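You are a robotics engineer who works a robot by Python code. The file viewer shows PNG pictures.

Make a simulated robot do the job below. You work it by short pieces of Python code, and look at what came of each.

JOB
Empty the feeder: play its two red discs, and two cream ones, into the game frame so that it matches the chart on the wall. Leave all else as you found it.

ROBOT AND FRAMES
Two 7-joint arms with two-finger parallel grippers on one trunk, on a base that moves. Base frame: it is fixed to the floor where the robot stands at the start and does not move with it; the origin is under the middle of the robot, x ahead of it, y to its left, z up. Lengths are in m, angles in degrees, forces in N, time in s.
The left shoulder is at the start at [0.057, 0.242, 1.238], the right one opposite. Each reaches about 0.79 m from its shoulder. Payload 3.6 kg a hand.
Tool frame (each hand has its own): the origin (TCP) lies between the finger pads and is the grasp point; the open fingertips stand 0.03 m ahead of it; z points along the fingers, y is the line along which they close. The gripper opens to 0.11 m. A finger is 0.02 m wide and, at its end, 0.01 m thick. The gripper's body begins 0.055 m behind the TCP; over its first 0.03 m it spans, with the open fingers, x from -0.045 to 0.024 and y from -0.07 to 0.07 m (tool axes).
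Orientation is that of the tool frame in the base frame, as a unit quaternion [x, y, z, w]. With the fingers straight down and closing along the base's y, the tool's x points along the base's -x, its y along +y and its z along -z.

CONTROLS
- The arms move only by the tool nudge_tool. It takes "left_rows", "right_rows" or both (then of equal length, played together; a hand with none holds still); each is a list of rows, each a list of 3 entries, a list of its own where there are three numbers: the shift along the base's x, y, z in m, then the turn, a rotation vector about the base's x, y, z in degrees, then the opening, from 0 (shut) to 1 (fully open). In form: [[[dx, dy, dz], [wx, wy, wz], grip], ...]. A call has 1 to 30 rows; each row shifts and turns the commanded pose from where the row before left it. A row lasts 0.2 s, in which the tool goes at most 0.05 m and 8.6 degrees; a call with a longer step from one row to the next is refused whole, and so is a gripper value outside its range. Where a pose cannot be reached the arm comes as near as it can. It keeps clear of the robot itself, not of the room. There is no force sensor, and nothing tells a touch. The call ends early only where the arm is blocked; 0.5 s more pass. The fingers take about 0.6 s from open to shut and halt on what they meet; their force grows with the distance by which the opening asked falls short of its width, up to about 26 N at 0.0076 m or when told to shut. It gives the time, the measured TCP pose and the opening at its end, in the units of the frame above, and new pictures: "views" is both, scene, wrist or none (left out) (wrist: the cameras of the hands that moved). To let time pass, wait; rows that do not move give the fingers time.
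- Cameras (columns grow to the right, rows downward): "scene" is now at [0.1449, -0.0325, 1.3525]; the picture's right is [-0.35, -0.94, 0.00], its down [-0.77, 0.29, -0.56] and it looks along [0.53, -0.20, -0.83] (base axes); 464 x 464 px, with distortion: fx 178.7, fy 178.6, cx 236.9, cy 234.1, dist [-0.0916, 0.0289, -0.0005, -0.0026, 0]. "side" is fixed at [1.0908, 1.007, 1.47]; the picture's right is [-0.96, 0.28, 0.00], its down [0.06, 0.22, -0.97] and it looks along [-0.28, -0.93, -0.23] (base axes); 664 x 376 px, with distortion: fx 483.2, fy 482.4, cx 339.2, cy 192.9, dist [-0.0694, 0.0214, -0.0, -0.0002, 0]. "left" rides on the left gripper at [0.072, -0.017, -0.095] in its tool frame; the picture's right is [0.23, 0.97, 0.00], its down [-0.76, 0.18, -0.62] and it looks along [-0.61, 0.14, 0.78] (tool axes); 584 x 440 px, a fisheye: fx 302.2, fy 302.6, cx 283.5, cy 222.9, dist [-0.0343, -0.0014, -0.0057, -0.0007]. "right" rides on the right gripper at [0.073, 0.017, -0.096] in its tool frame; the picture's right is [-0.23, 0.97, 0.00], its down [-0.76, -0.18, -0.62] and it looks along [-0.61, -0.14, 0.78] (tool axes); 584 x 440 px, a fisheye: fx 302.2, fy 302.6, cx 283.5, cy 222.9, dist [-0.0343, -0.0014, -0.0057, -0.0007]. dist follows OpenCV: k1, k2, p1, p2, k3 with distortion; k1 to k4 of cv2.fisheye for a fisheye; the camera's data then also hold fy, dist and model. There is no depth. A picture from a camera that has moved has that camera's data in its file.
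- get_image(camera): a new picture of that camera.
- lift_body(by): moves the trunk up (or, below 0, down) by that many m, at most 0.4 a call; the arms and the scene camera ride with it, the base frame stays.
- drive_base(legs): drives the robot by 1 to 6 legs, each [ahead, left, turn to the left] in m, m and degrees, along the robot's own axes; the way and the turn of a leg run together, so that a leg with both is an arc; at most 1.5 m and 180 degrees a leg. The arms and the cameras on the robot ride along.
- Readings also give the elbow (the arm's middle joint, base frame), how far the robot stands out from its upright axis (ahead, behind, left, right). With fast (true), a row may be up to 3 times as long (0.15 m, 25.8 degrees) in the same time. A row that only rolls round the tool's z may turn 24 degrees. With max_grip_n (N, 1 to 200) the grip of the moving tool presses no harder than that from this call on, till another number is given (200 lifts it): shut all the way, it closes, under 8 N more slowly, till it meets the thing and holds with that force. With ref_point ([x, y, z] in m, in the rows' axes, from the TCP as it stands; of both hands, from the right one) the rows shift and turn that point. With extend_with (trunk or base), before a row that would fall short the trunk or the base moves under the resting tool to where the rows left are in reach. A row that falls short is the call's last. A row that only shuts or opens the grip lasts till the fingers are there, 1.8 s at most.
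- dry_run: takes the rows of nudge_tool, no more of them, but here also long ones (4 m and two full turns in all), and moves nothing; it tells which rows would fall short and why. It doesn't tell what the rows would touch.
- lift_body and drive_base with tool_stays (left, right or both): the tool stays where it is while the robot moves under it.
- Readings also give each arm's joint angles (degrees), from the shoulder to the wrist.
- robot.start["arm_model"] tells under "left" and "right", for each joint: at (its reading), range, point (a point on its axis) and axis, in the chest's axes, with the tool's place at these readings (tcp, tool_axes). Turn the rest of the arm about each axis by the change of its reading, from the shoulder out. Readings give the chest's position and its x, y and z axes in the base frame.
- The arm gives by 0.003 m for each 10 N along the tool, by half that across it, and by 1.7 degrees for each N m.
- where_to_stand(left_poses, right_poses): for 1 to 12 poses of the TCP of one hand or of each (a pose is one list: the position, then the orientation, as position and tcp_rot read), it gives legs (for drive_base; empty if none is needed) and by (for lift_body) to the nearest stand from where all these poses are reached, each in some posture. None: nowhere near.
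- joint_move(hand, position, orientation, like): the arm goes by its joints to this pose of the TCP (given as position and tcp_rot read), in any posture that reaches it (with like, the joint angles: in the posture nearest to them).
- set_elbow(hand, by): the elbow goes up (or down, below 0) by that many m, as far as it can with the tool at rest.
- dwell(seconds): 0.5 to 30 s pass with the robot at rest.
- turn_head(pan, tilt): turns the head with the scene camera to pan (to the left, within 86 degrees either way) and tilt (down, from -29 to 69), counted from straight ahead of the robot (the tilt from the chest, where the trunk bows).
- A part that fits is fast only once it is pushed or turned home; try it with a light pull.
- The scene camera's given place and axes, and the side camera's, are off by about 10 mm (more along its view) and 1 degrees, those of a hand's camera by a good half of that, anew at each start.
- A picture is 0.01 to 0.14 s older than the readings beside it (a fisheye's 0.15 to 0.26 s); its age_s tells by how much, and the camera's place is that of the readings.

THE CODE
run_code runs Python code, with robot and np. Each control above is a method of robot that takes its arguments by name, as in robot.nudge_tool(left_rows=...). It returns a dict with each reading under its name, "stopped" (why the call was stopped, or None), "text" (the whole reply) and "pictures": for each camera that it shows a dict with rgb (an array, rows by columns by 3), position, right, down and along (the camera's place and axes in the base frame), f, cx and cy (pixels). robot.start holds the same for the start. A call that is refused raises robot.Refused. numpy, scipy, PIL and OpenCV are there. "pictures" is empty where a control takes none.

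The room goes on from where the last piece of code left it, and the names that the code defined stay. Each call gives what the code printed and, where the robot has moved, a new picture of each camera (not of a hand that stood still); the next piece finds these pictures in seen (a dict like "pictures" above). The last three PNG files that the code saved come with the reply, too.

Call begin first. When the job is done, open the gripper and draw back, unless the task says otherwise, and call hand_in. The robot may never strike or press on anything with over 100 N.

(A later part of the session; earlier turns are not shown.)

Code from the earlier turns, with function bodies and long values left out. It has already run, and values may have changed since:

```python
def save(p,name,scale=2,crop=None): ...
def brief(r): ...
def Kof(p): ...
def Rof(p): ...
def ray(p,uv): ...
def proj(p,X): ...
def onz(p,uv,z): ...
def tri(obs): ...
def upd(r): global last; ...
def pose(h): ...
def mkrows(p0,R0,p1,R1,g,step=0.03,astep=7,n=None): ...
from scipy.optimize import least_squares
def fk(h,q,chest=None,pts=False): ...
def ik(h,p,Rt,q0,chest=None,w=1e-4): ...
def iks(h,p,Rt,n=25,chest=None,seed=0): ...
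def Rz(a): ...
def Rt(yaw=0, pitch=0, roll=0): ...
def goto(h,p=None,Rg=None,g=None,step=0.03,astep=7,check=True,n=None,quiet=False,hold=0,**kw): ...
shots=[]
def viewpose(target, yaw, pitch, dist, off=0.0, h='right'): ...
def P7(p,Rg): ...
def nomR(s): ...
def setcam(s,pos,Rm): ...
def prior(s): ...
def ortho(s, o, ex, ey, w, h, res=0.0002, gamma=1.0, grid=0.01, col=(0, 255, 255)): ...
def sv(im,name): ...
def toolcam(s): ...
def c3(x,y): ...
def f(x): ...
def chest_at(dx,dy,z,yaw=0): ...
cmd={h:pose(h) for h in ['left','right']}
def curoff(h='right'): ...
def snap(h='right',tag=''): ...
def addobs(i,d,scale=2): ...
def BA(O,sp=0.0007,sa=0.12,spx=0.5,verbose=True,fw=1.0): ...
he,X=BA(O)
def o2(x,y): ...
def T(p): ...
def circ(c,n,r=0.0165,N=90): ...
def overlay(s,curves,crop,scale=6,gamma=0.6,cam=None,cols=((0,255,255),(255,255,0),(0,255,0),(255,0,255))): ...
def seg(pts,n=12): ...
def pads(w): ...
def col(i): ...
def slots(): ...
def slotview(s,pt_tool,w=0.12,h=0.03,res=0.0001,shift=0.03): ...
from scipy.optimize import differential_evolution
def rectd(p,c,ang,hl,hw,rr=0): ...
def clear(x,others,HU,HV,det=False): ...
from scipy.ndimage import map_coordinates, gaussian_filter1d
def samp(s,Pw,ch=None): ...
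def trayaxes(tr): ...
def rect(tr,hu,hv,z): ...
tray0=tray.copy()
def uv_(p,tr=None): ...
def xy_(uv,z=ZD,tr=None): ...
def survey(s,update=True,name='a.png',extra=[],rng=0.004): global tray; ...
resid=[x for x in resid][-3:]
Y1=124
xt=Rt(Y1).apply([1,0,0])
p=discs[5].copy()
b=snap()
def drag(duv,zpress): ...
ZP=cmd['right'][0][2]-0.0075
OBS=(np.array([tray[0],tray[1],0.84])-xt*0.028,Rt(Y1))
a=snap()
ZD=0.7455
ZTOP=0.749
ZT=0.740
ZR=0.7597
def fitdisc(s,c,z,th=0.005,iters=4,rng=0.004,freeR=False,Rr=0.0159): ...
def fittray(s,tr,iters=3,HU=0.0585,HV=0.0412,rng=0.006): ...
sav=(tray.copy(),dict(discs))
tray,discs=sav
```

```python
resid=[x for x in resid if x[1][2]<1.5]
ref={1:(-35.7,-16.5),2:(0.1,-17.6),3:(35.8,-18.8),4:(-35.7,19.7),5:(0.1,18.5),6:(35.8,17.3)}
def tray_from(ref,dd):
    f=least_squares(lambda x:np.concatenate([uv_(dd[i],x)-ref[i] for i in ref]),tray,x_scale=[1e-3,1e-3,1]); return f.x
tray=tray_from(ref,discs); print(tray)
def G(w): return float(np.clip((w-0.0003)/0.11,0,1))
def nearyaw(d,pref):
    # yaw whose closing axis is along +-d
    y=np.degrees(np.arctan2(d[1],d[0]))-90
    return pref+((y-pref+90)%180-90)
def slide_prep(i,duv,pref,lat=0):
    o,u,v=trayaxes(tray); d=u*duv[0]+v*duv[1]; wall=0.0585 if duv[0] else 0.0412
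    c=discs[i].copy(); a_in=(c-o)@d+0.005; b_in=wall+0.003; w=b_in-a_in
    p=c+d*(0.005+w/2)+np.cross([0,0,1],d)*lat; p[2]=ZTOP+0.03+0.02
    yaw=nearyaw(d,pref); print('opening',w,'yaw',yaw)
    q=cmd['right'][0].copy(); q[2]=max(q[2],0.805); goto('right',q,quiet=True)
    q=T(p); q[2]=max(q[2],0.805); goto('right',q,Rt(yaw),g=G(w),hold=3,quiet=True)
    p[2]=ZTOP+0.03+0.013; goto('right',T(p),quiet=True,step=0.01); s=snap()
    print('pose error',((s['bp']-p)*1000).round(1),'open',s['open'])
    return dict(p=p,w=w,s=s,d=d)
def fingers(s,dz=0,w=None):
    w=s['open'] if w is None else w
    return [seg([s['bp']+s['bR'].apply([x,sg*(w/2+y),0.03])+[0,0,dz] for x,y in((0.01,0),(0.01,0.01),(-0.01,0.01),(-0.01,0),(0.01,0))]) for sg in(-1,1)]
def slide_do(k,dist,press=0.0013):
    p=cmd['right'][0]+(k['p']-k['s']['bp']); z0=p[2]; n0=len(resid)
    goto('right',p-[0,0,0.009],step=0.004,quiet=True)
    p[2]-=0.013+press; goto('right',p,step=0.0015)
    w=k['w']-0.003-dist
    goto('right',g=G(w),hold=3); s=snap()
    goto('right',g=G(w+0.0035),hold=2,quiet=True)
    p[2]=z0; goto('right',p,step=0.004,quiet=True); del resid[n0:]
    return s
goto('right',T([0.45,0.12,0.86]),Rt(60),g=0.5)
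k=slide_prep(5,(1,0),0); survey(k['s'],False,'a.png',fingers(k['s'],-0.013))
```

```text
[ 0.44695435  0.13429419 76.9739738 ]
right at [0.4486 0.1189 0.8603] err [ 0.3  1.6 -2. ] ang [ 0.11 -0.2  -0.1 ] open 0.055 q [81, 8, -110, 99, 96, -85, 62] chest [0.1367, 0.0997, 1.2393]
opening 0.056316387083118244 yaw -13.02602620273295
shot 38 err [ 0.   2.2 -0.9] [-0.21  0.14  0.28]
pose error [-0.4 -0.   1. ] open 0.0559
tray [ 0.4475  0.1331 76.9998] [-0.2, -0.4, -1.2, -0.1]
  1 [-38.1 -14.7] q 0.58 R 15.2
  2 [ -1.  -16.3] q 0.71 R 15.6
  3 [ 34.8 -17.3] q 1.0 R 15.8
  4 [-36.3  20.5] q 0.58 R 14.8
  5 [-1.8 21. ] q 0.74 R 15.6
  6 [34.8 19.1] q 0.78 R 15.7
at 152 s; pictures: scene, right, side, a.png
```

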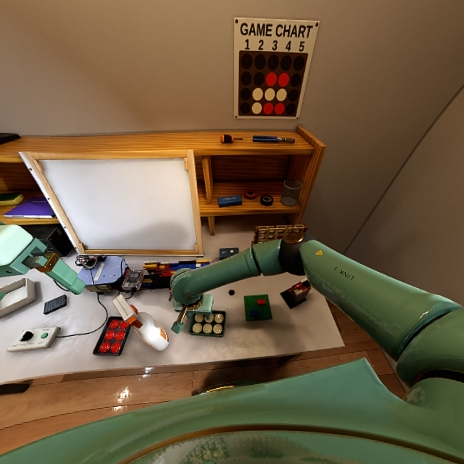

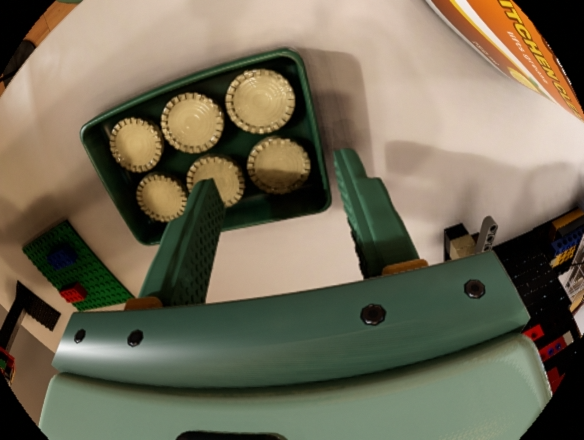

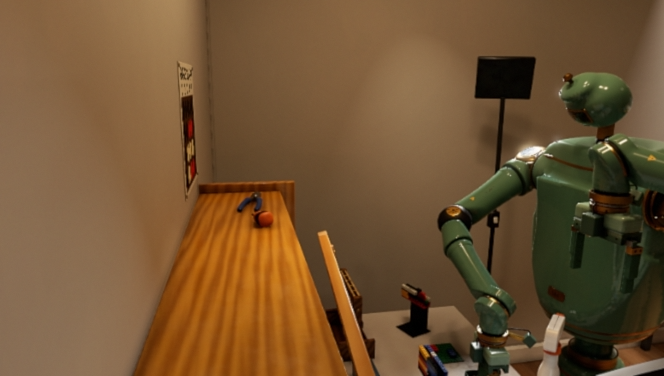

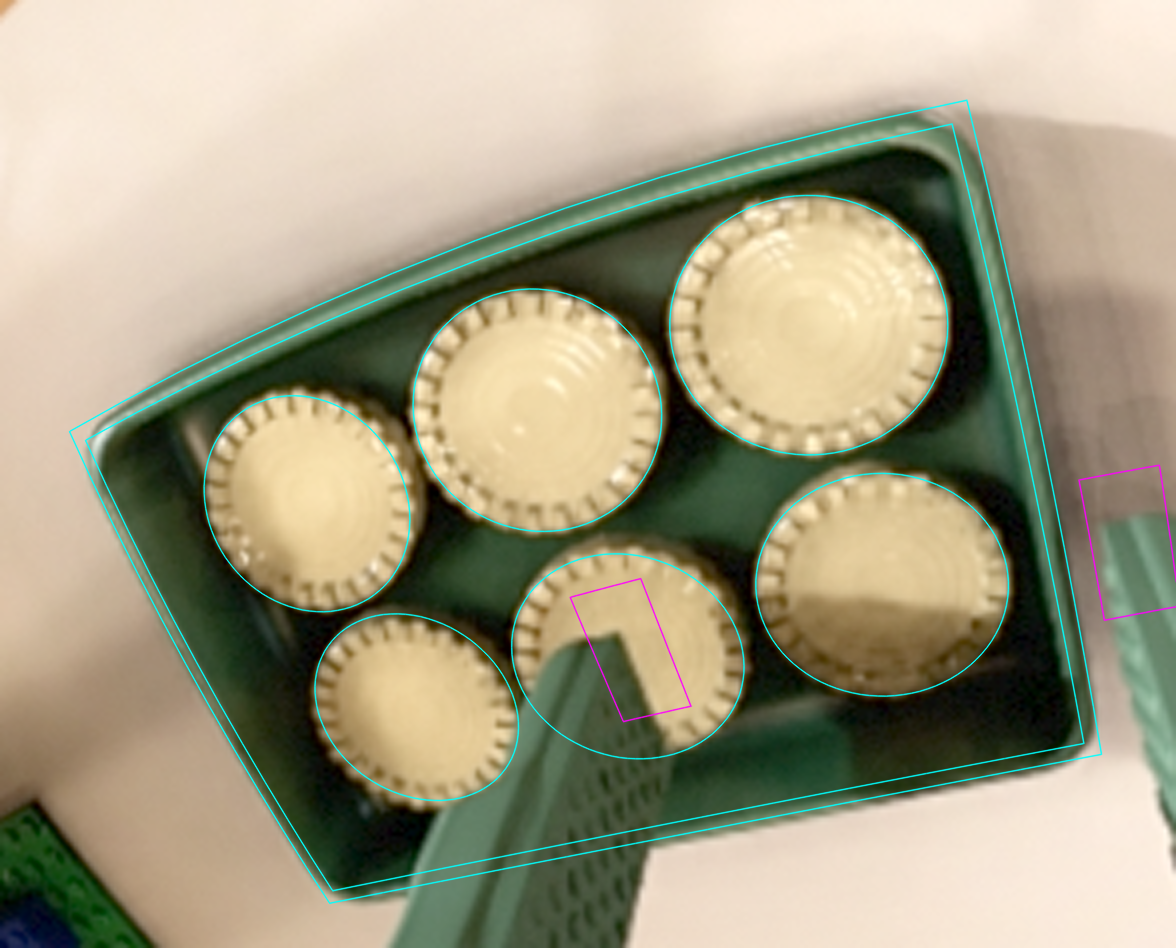

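```python
fitdisc.__defaults__=(0.0065,4,0.004,False,0.0157)
def predict(i,duv):
    o,u,v=trayaxes(tray); discs[i]=discs[i]+u*duv[0]/1000+v*duv[1]/1000
def observe(yaw,rng=0.007,name='a.png',z=0.83,pitch=10):
    q=cmd['right'][0].copy(); q[2]=max(q[2],0.805); goto('right',q,quiet=True)
    Rg=Rt(yaw,pitch); xt=Rt(yaw).apply([1,0,0])
    goto('right',T(np.array([tray[0],tray[1],z])-xt*0.018),Rg,g=0.8,hold=2,quiet=True); s=snap(); survey(s,rng=rng,name=name); return s
s=slide_do(k,0.0075)
save(s,'b.png',3,(60,20,400,280))
o,u,v=trayaxes(tray); tray[:2]-=u[:2]*0.002
for i in discs: predict(i,(-2,0))
predict(5,(6,0)); predict(6,(3,0))
s=observe(-13)
```

```text
right at [0.4733 0.1614 0.7797] err [1.6 1.  0.7] ang [-0.21  0.14  0.28] open 0.0558 q [71, -4, -112, 74, 92, -78, 122] chest [0.1356, 0.1004, 1.2404]
right at [0.4737 0.1619 0.7797] err [2.  1.5 0.7] ang [-0.21  0.14  0.28] open 0.0463 q [71, -4, -112, 74, 92, -78, 122] chest [0.1358, 0.1005, 1.2402]
shot 39 err [2.  1.5 0.7] [-0.21  0.14  0.28]
shot 40 err [-0.8  1.9 -0.9] [ 0.11 -0.2  -0.04]
tray [ 0.4449  0.1309 75.3913] [-0.2, -0.3, -0.5, -0.3]
  1 [-36.9 -15.3] q 0.78 R 15.4
  2 [ -1.1 -16.8] q 0.99 R 15.8
  3 [ 34.9 -18.3] q 0.99 R 15.8
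  4 [-36.6  20.6] q 0.71 R 15.3
  5 [ 3.9 19. ] q 0.92 R 15.6
  6 [37.1 17.7] q 0.9 R 15.6
at 160 s; pictures: scene, right, side, b.png, a.png
```

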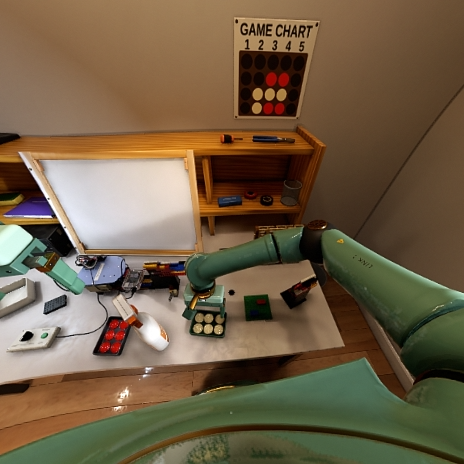

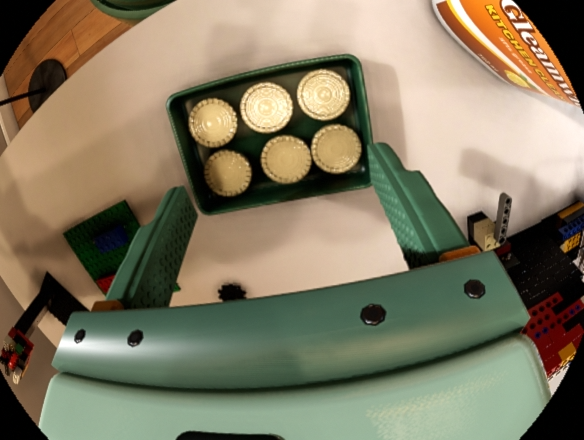

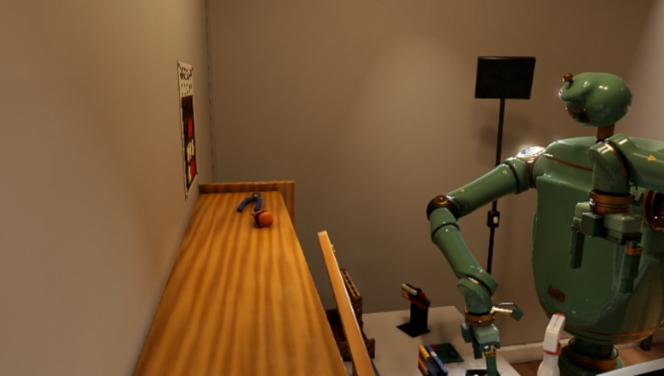

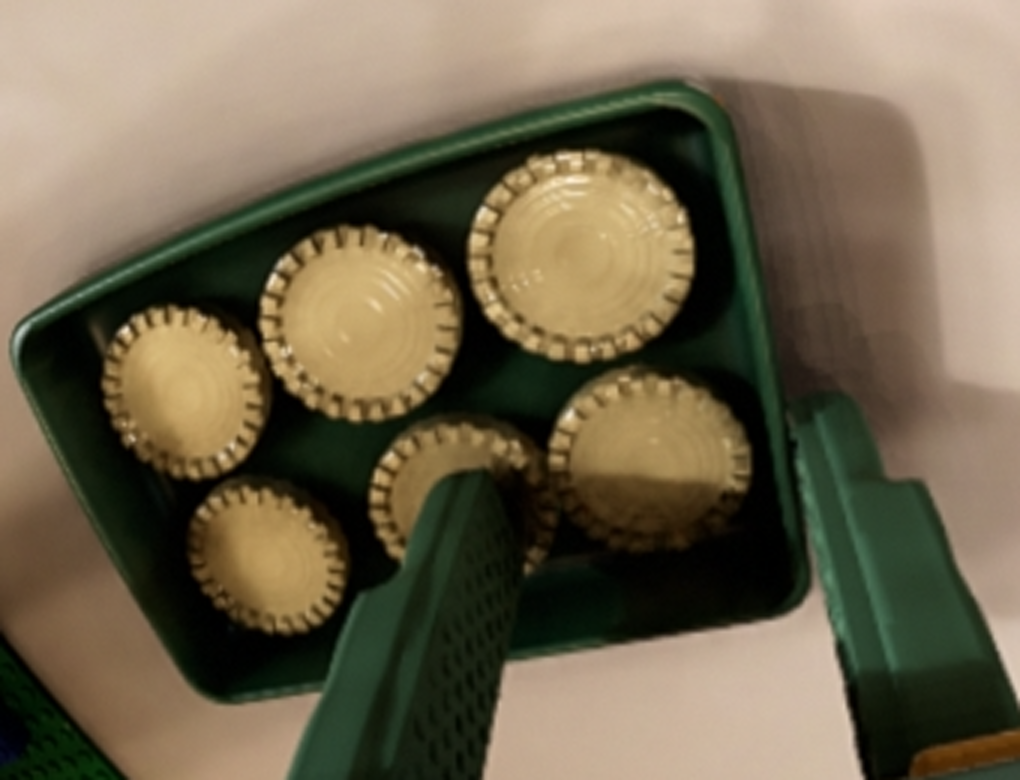

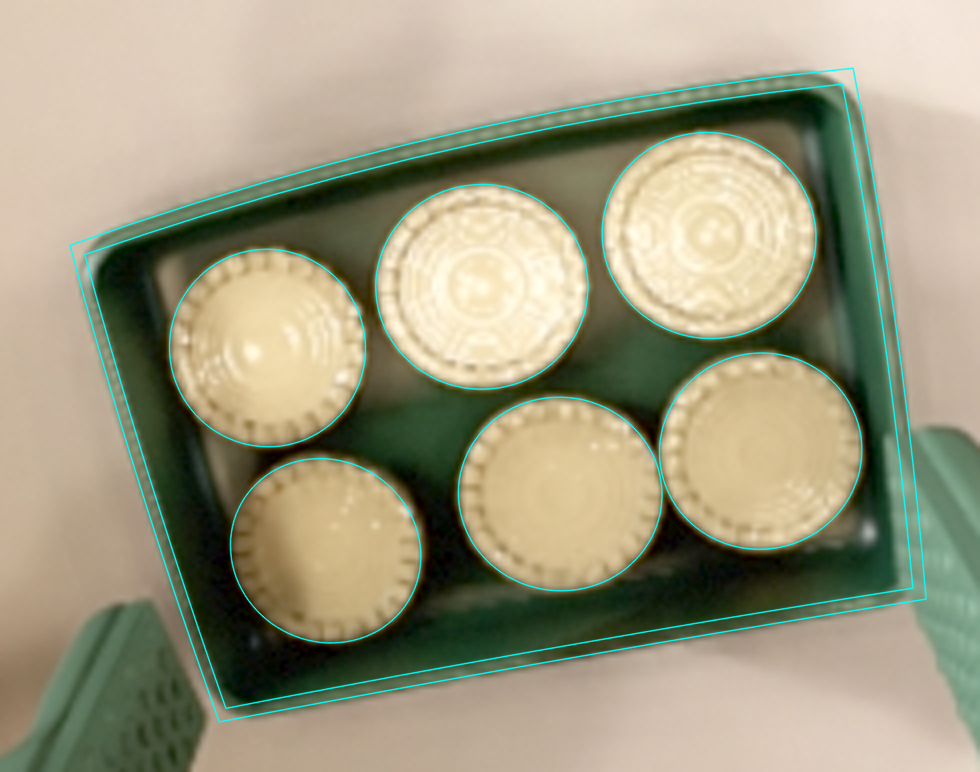

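```python
tray=tray_from({i:ref[i] for i in (1,2,3,4)},discs); print(tray,{i:uv_(d).round(1) for i,d in discs.items()})
k=slide_prep(1,(1,0),0); sv(overlay(k['s'],fingers(k['s'],-0.013)+[rect(tray,0.0585,0.0412,ZR)],(130,40,450,280),3),'c.png')
s=slide_do(k,0.0105)
save(s,'b.png',3,(130,40,450,280))
o,u,v=trayaxes(tray); tray[:2]-=u[:2]*0.004
for i in discs: predict(i,(-4,0))
predict(1,(9,0)); predict(2,(6,0)); predict(3,(3,0))
s=observe(-13)
```

```text
[ 0.44542749  0.12975589 75.80021026] {1: array([-35.8, -16.3]), 2: array([  0. , -17.6]), 3: array([ 36. , -18.8]), 4: array([-35.7,  19.6]), 5: array([ 4.8, 18.3]), 6: array([37.9, 17.2])}
opening 0.09231392569441631 yaw -14.199789739899103
shot 41 err [-0.6  0.6  0.1] [ 0.11 -0.01 -0.05]
pose error [-1.  -0.7  1.3] open 0.0919
right at [0.4342 0.1494 0.7798] err [0.6 2.2 1.9] ang [-0.44  0.17 -0.16] open 0.0925 q [72, -1, -114, 84, 88, -78, 132] chest [0.1368, 0.0996, 1.2399]
right at [0.434  0.1499 0.7798] err [0.4 2.7 1.9] ang [-0.55  0.18  0.06] open 0.0791 q [72, -1, -114, 84, 88, -79, 132] chest [0.1369, 0.0999, 1.2398]
shot 42 err [0.4 2.6 1.9] [-0.55  0.18  0.18]
shot 43 err [ 2.   2.4 -1.5] [ 0.33 -0.11 -0.28]
tray [ 0.4426  0.1244 75.9927] [-0.1, -0.4, -0.7, -0.2]
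  1 [-26.7 -15.6] q 0.86 R 15.7
  2 [  6.1 -17. ] q 1.0 R 15.8
  3 [ 38.5 -17.7] q 1.0 R 15.8
  4 [-36.8  20.6] q 0.79 R 15.4
  5 [ 3.8 19.2] q 0.92 R 15.7
  6 [36.8 18. ] q 0.92 R 15.6
at 171 s; pictures: scene, right, side, c.png, b.png, a.png
```

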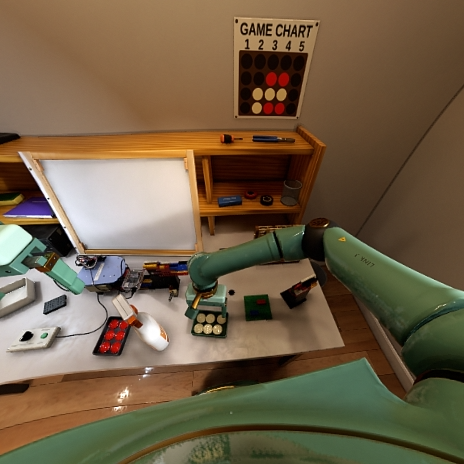

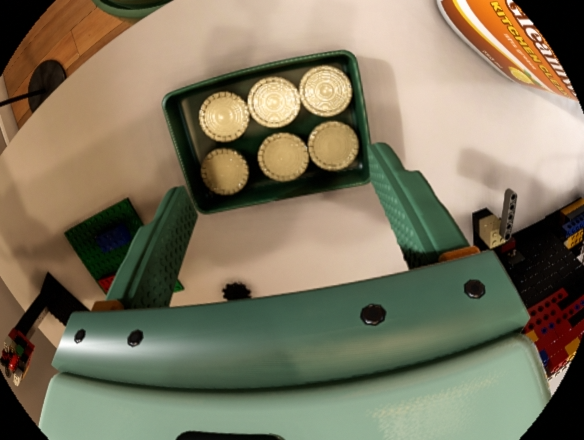

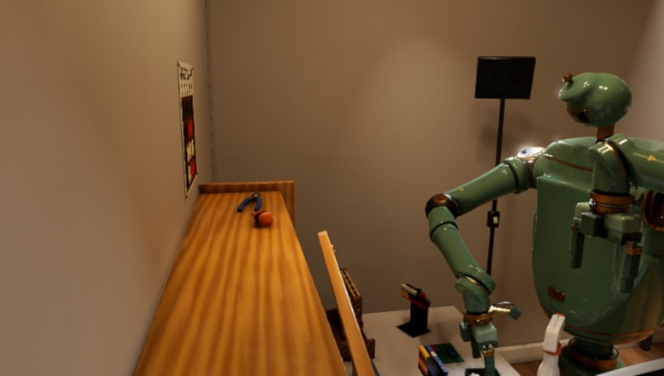

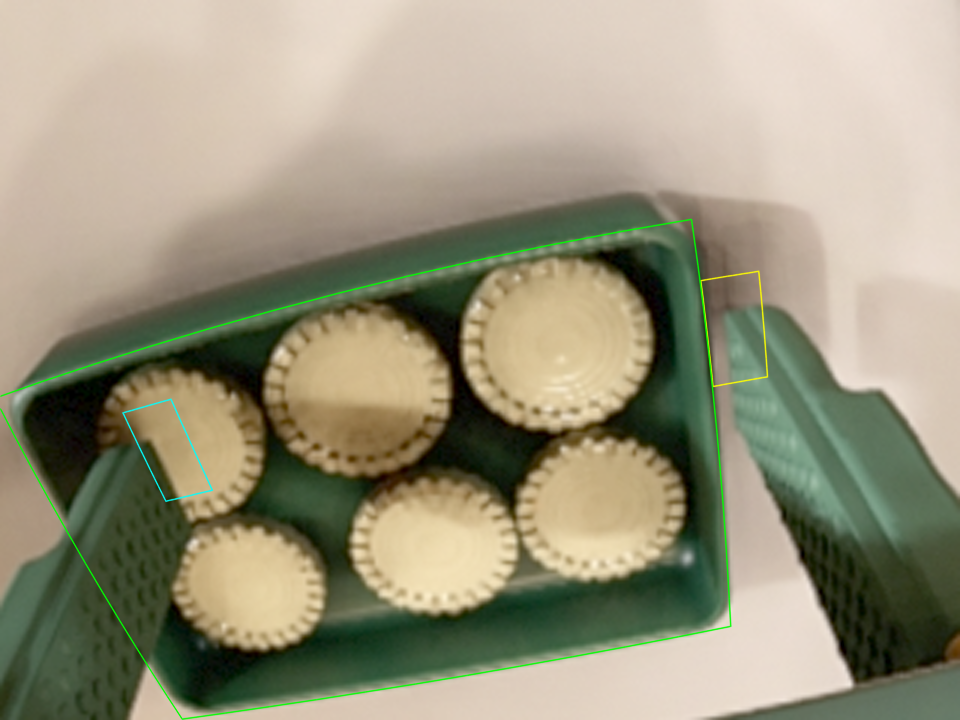

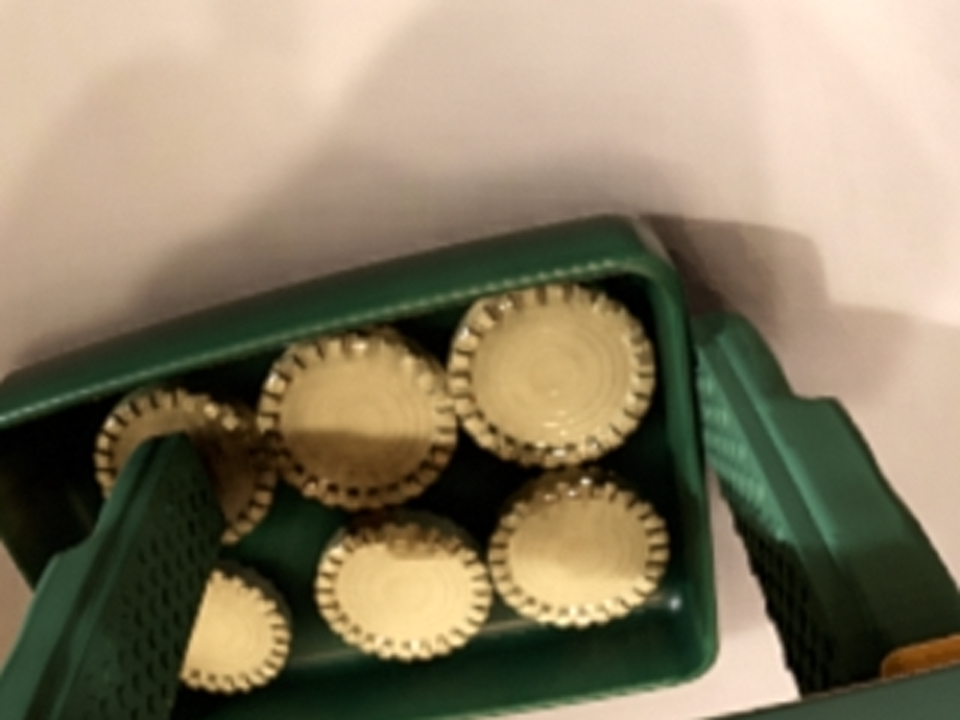

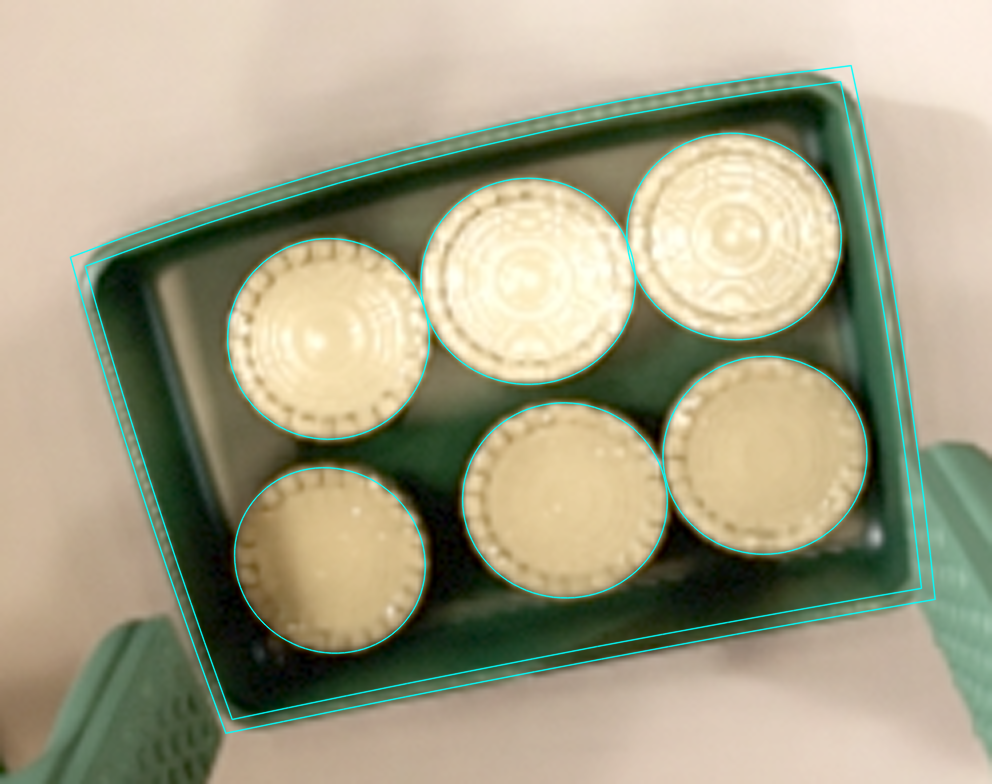

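```python
def shift_all(duv):
    o,u,v=trayaxes(tray); tray[:2]+=(u*duv[0]+v*duv[1])[:2]/1000
    for i in discs: predict(i,duv)
goto('right',T([0.445,0.12,0.84]),Rt(76),g=0.4,quiet=True)
s=observe(76,name=None)
k=slide_prep(5,(0,1),76); s=slide_do(k,0.0045); shift_all((0,-2)); predict(5,(0,3.5))
s=observe(76,name='b.png')
k=slide_prep(1,(0,1),76); s=slide_do(k,0.0065); shift_all((0,-3)); predict(1,(0,5.5))
s=observe(76)
```

```text
shot 44 err [1.9 0.9 0.2] [ 0.27 -0.03  0.06]
tray [ 0.4427  0.1248 75.7914] [-0.3, -0.2, -1.0, -0.2]
  1 [-25.7 -15.7] q 0.88 R 16.0
  2 [  7.1 -17.3] q 0.97 R 15.8
  3 [ 38.9 -18. ] q 0.85 R 15.6
  4 [-35.2  20.4] q 0.89 R 15.5
  5 [ 5.  19.1] q 0.92 R 15.6
  6 [37.4 17.7] q 0.72 R 15.6
opening 0.020089351789455954 yaw 75.79138206006564
shot 45 err [1.1 1.3 0.2] [ 0.11  0.23 -0.01]
pose error [0.4 0.6 0.4] open 0.0196
right at [0.4787 0.1212 0.7806] err [2.6 1.7 2.7] ang [ 0.2   0.3  -0.01] open 0.0195 q [69, 5, -108, 81, 88, -81, 33] chest [0.1371, 0.0997, 1.2394]
right at [0.4776 0.1206 0.7807] err [1.5 1.1 2.8] ang [ 0.27  0.21 -0.01] open 0.0126 q [69, 5, -108, 82, 88, -80, 33] chest [0.1369, 0.0997, 1.2393]
shot 46 err [1.5 1.1 2.8] [ 0.27  0.21 -0.01]
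shot 47 err [ 2.4  1.5 -0.1] [ 0.02 -0.07  0.23]
tray [ 0.4408  0.1252 75.707 ] [-0.4, -0.3, -0.2, -1.2]
  1 [-25.7 -16.9] q 0.86 R 16.0
  2 [  7.1 -18.1] q 0.92 R 15.8
  3 [ 39.2 -18.6] q 0.89 R 15.7
  4 [-35.4  19.2] q 0.93 R 15.5
  5 [ 5.5 22.1] q 0.92 R 15.5
  6 [37.5 17.1] q 0.79 R 15.6
opening 0.05610644665665296 yaw 75.70698372856214
shot 48 err [ 0.9  1.5 -0.2] [0.18 0.14 0.32]
pose error [-0.6 -0.3 -0.2] open 0.0555
right at [0.4523 0.098  0.7808] err [3.1 2.4 2.8] ang [0.13 0.39 0.23] open 0.0558 q [69, 10, -109, 90, 85, -81, 38] chest [0.137, 0.0998, 1.2394]
right at [0.4524 0.098  0.7808] err [3.2 2.4 2.8] ang [0.61 0.33 0.07] open 0.0468 q [69, 10, -109, 90, 85, -81, 38] chest [0.1369, 0.0997, 1.2393]
shot 49 err [3.2 2.4 2.8] [0.61 0.33 0.07]
shot 50 err [ 2.3  1.  -0.7] [ 0.1  -0.02 -0.03]
tray [ 0.437   0.1253 75.8673] [-0.5, -0.2, -0.1, -1.2]
  1 [-25.6 -12. ] q 0.94 R 16.0
  2 [  7.2 -18.3] q 0.97 R 15.8
  3 [ 39.2 -18.9] q 0.9 R 15.6
  4 [-35.4  19.3] q 0.92 R 15.5
  5 [ 5.5 22.1] q 0.9 R 15.6
  6 [37.6 17.1] q 0.79 R 15.6
at 198 s; pictures: scene, right, side, b.png, a.png
```

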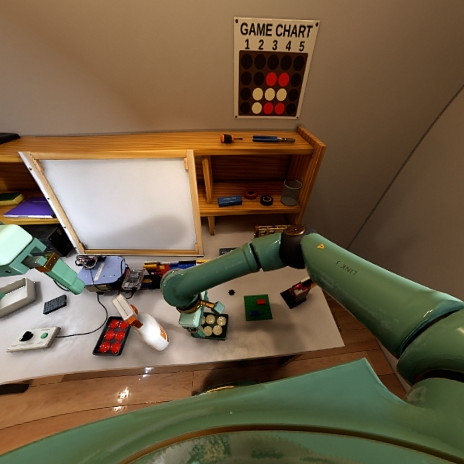

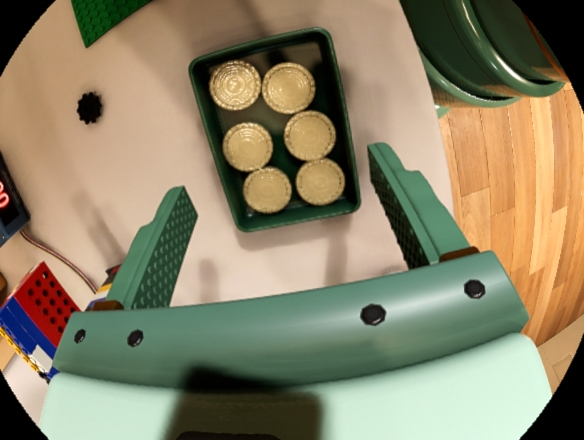

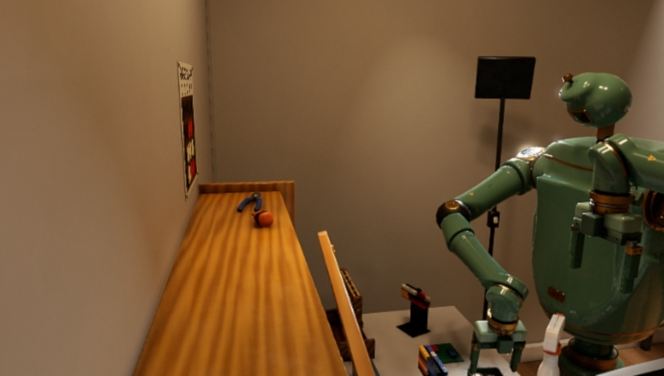

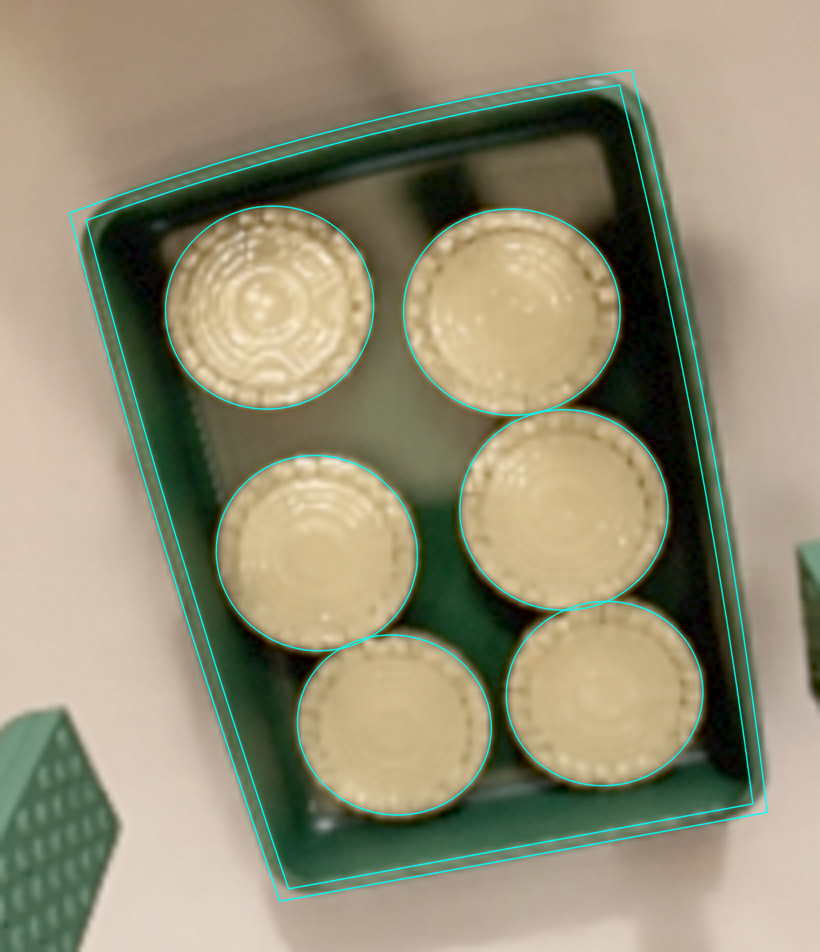

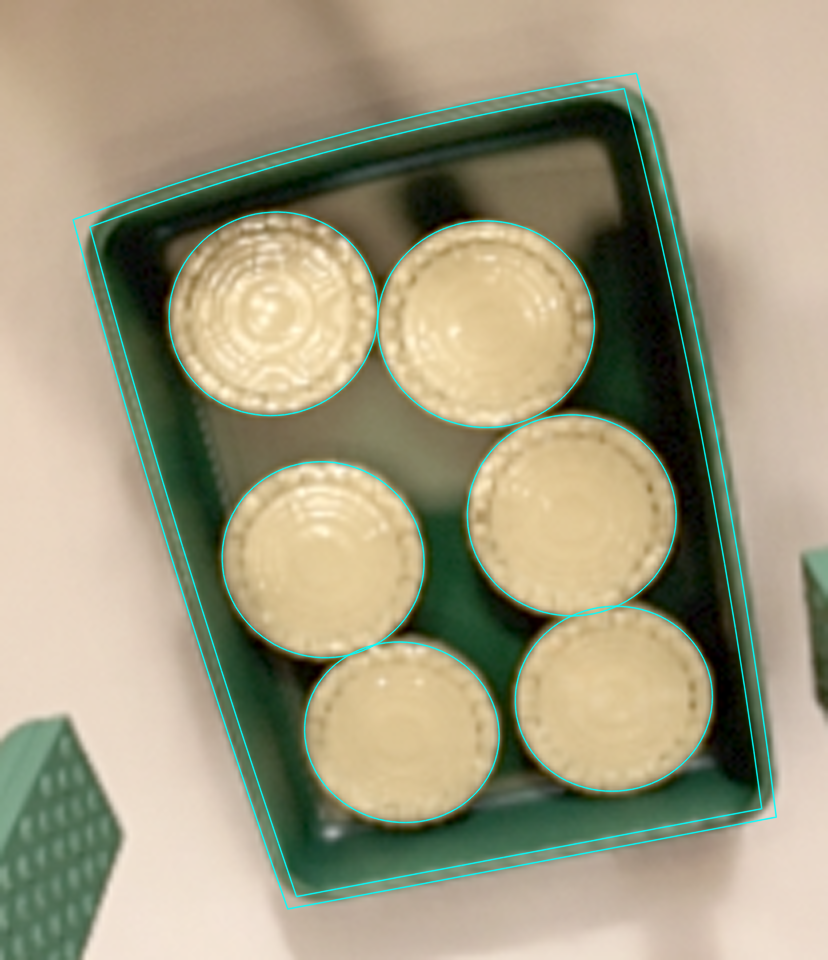

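```python
RD=16.2
def clear2(x,c,others,HU=55.8,HV=38.5,det=False):
    ang,lat,g1,g2=x
    e=np.array([np.cos(ang),np.sin(ang)]);l=np.array([-e[1],e[0]]);out=[g1,g2]
    for sg,gap in ((-1,g1),(1,g2)):
        f=c+sg*e*(RD+gap+5)+l*lat
        cs=np.array([f+a*5*e+b*10*l for a in(-1,1) for b in(-1,1)])
        out.append(min(HU-abs(cs[:,0]).max(),HV-abs(cs[:,1]).max()))
        out+= [rectd(o,f,ang,5,10)-RD for o in others]
    return np.round(out,1) if det else min(out)+0.02*np.minimum(out,4).sum()-0.02*abs(lat)
def bestgrasp(i,angs=(0,1.57),latmax=4):
    c=uv_(discs[i])+[0,0.4]; others=[uv_(d)+[0,0.4] for j,d in discs.items() if j!=i]
    s=differential_evolution(lambda x:-clear2(x,c,others),[angs,(-latmax,latmax),(0,4),(0,4)],seed=0,tol=1e-4,maxiter=80)
    print(np.degrees(s.x[0]).round(1),s.x[1:].round(2),clear2(s.x,c,others,det=True)); return s.x
gx=bestgrasp(1)
def grasp_pose(i,gx,pref):
    o,u,v=trayaxes(tray); ang,lat,g1,g2=gx; e=u*np.cos(ang)+v*np.sin(ang); l=-u*np.sin(ang)+v*np.cos(ang)
    p=discs[i]+e*(g2-g1)/2000+l*lat/1000; w=(2*RD+g1+g2)/1000
    return p,nearyaw(e,pref),w
p,yaw,w=grasp_pose(1,gx,120); print(p,yaw,w)
goto('right',T([p[0],p[1],0.815]),Rt(yaw),g=G(w),hold=4,quiet=True)
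goto('right',T([p[0],p[1],0.794]),step=0.01); a=snap(); survey(a,False,'a.png',fingers(a,ZTOP+0.03-a['bp'][2])+fingers(a,ZR+0.03-a['bp'][2]))
```

```text
42.8 [1.6  1.78 1.78] [ 1.8  1.8  1.8 25.9 57.  20.5 47.7 68.9 22.5  2.3 27.1  2.3  1.8 24.2]
[0.41999026 0.10204966 0.7455    ] 123.1035906221727 0.035959800119091216
right at [0.4208 0.1037 0.7945] err [2.6 2.8 0.3] ang [ 0.   -0.    0.02] open 0.0359 q [69, 10, -110, 97, 84, -85, -1] chest [0.1373, 0.0997, 1.2393]
shot 51 err [2.8 3.  0.1] [ 0.   -0.    0.02]
tray [ 0.4376  0.1248 75.8887] [-0.5, -0.2, -0.1, -1.3]
  1 [-23.3 -13.4] q 0.82 R 15.6
  2 [  7.8 -18.8] q 0.78 R 13.2
  3 [ 40.8 -19.4] q 0.67 R 14.3
  4 [-33.9  18.7] q 0.85 R 15.5
  5 [ 6.7 21.7] q 0.82 R 15.5
  6 [38.6 16.6] q 0.79 R 16.1
at 203 s; pictures: scene, right, side, a.png
```

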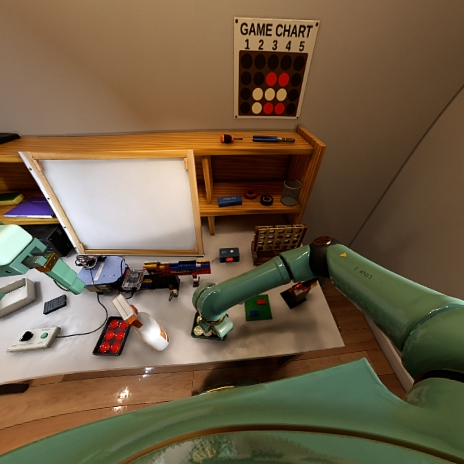

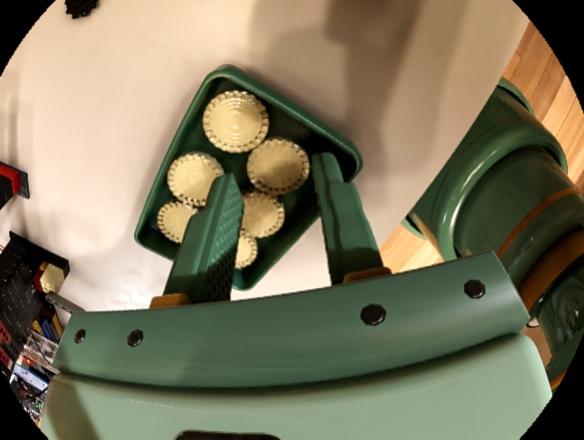

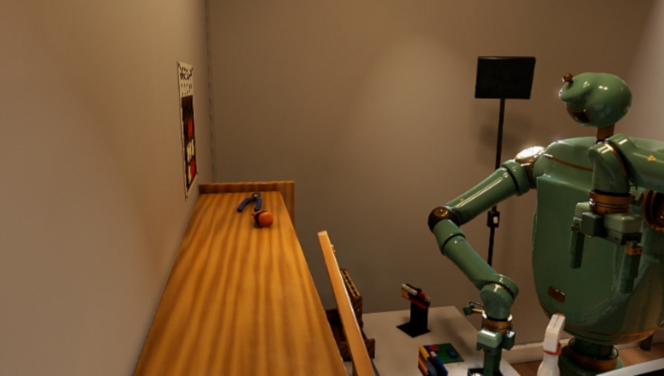

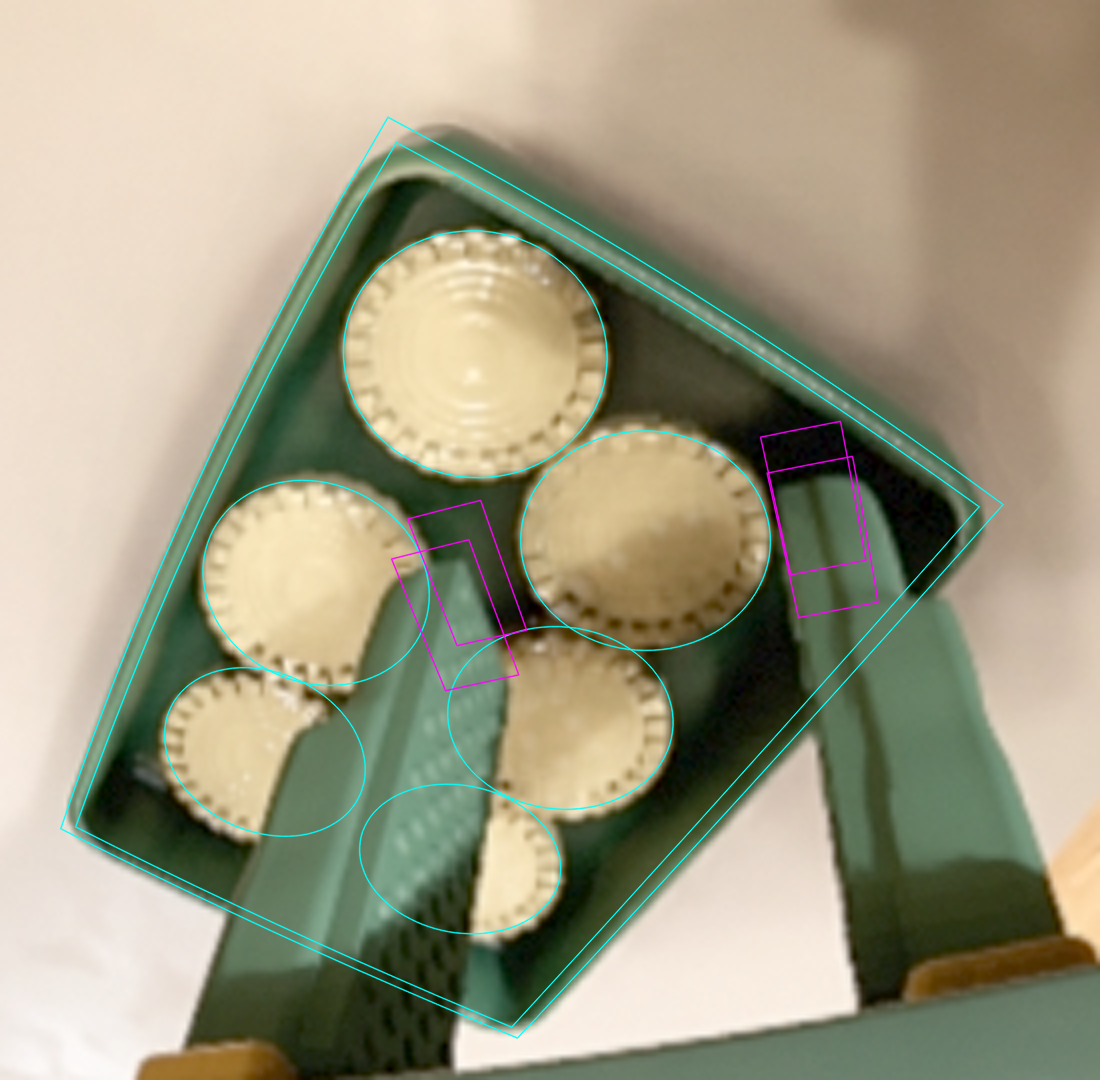

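```python
print(a['bp']-p)
goto('right',cmd['right'][0]+[0,0,0.782-a['bp'][2]],step=0.003); b=snap()
print(b['bp']-p)
cur=fingers(b,ZTOP+0.03-b['bp'][2])+[circ(d+[0,0,0.003],[0,0,1],0.016) for d in discs.values()]
sv(overlay(b,cur,(180,100,390,270),5,gamma=0.45,cols=[(255,0,255)]*2+[(0,255,255)]*6),'a.png')
xt=b['bR'].apply([1,0,0]); yt=b['bR'].apply([0,1,0]); c=b['bp'].copy(); c[2]=ZTOP-0.0005
sv(ortho(b,c,yt,xt,0.09,0.07,res=0.0001,gamma=0.45,grid=0.005),'b.png')
```

```text
[0.00086555 0.00073752 0.0486139 ]
right at [0.4204 0.1013 0.7813] err [ 2.2  0.4 -0.8] ang [ 0.   -0.    0.02] open 0.0359 q [68, 10, -110, 96, 82, -84, -2] chest [0.1373, 0.0997, 1.2393]
shot 52 err [ 2.3  0.5 -0.6] [ 0.   -0.    0.02]
[ 0.00032343 -0.00029891  0.03651272]
at 205 s; pictures: scene, right, side, a.png, b.png
```

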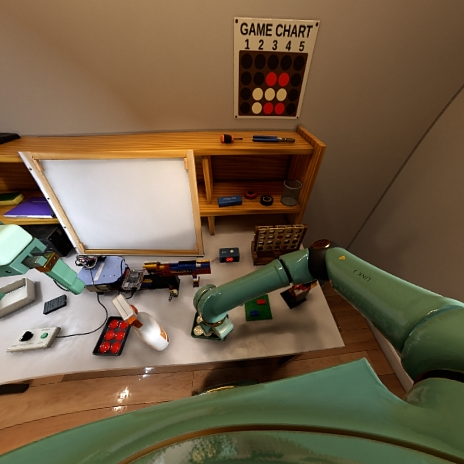

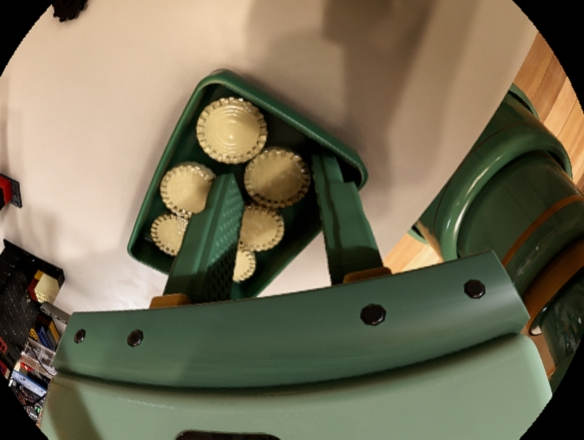

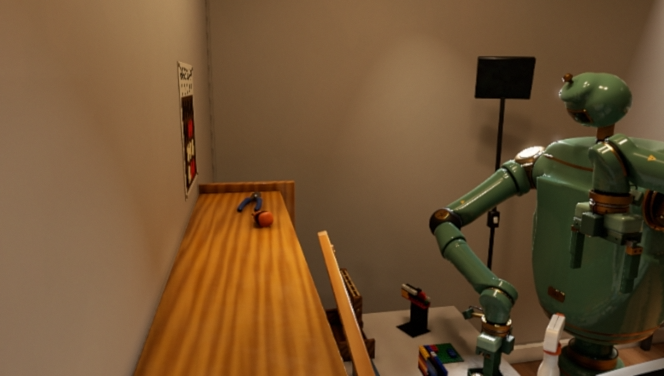

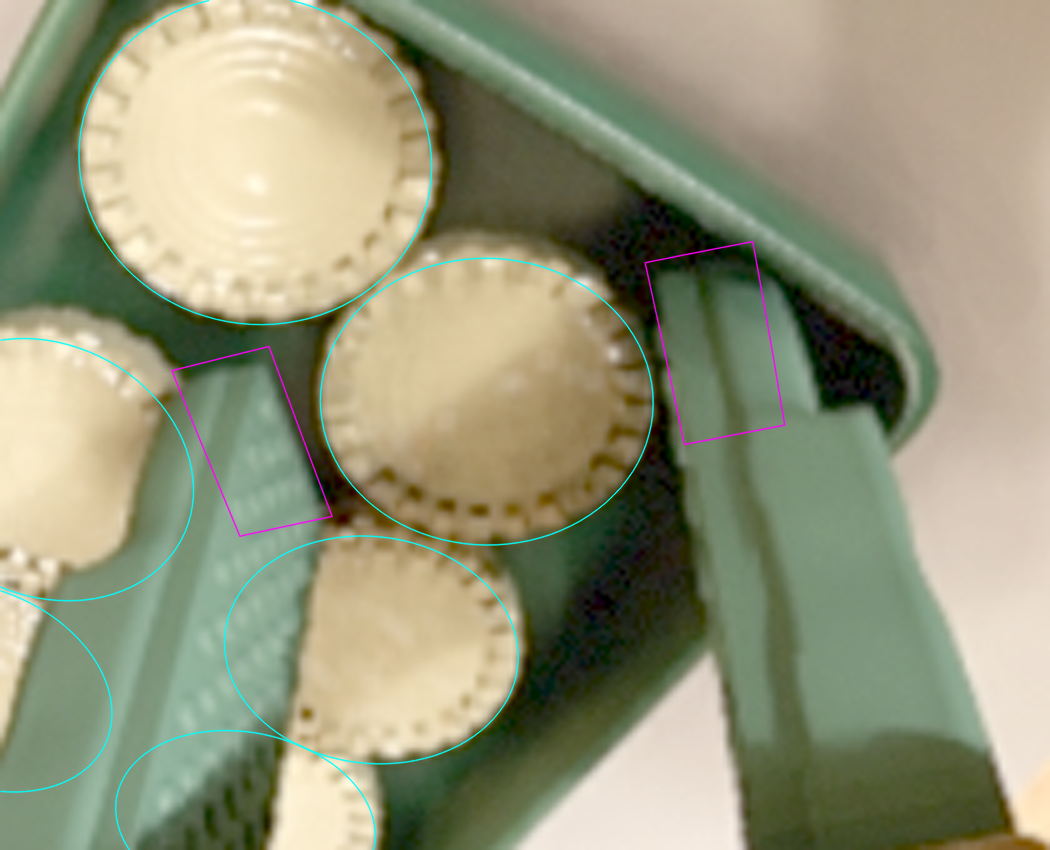

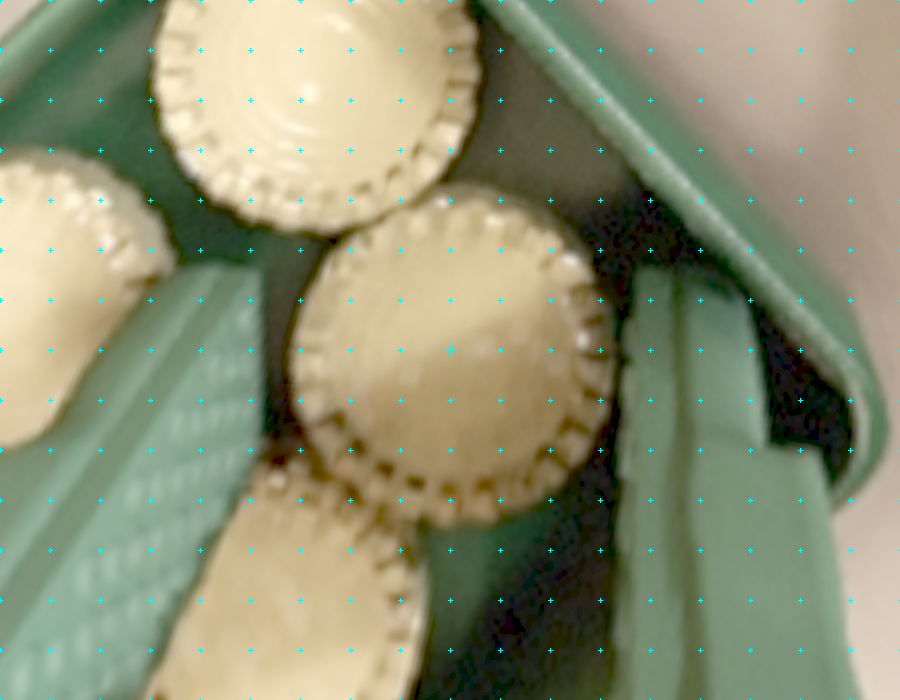

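```python
goto('right',cmd['right'][0]+[0,0,-0.005],step=0.0015)
goto('right',cmd['right'][0]+[0,0,-0.0038],step=0.0015); b=snap()
print(b['bp'])
cur=fingers(b,0)+[circ(d+[0,0,0.003],[0,0,1],0.016) for d in discs.values()]
sv(overlay(b,cur,(180,100,390,270),5,gamma=0.45,cols=[(255,0,255)]*2+[(0,255,255)]*6),'a.png')
```

```text
right at [0.42   0.1029 0.776 ] err [ 1.8  2.  -1.1] ang [ 0.   -0.    0.02] open 0.0359 q [67, 9, -110, 95, 82, -83, -3] chest [0.1373, 0.0997, 1.2393]
right at [0.4187 0.1015 0.774 ] err [0.5 0.6 0.7] ang [ 0.   -0.    0.02] open 0.0359 q [67, 9, -110, 94, 81, -83, -3] chest [0.1372, 0.0998, 1.2393]
shot 53 err [0.7 0.6 0.7] [ 0.   -0.    0.02]
[0.41946087 0.10189352 0.77358831]
at 207 s; pictures: scene, right, side, a.png
```

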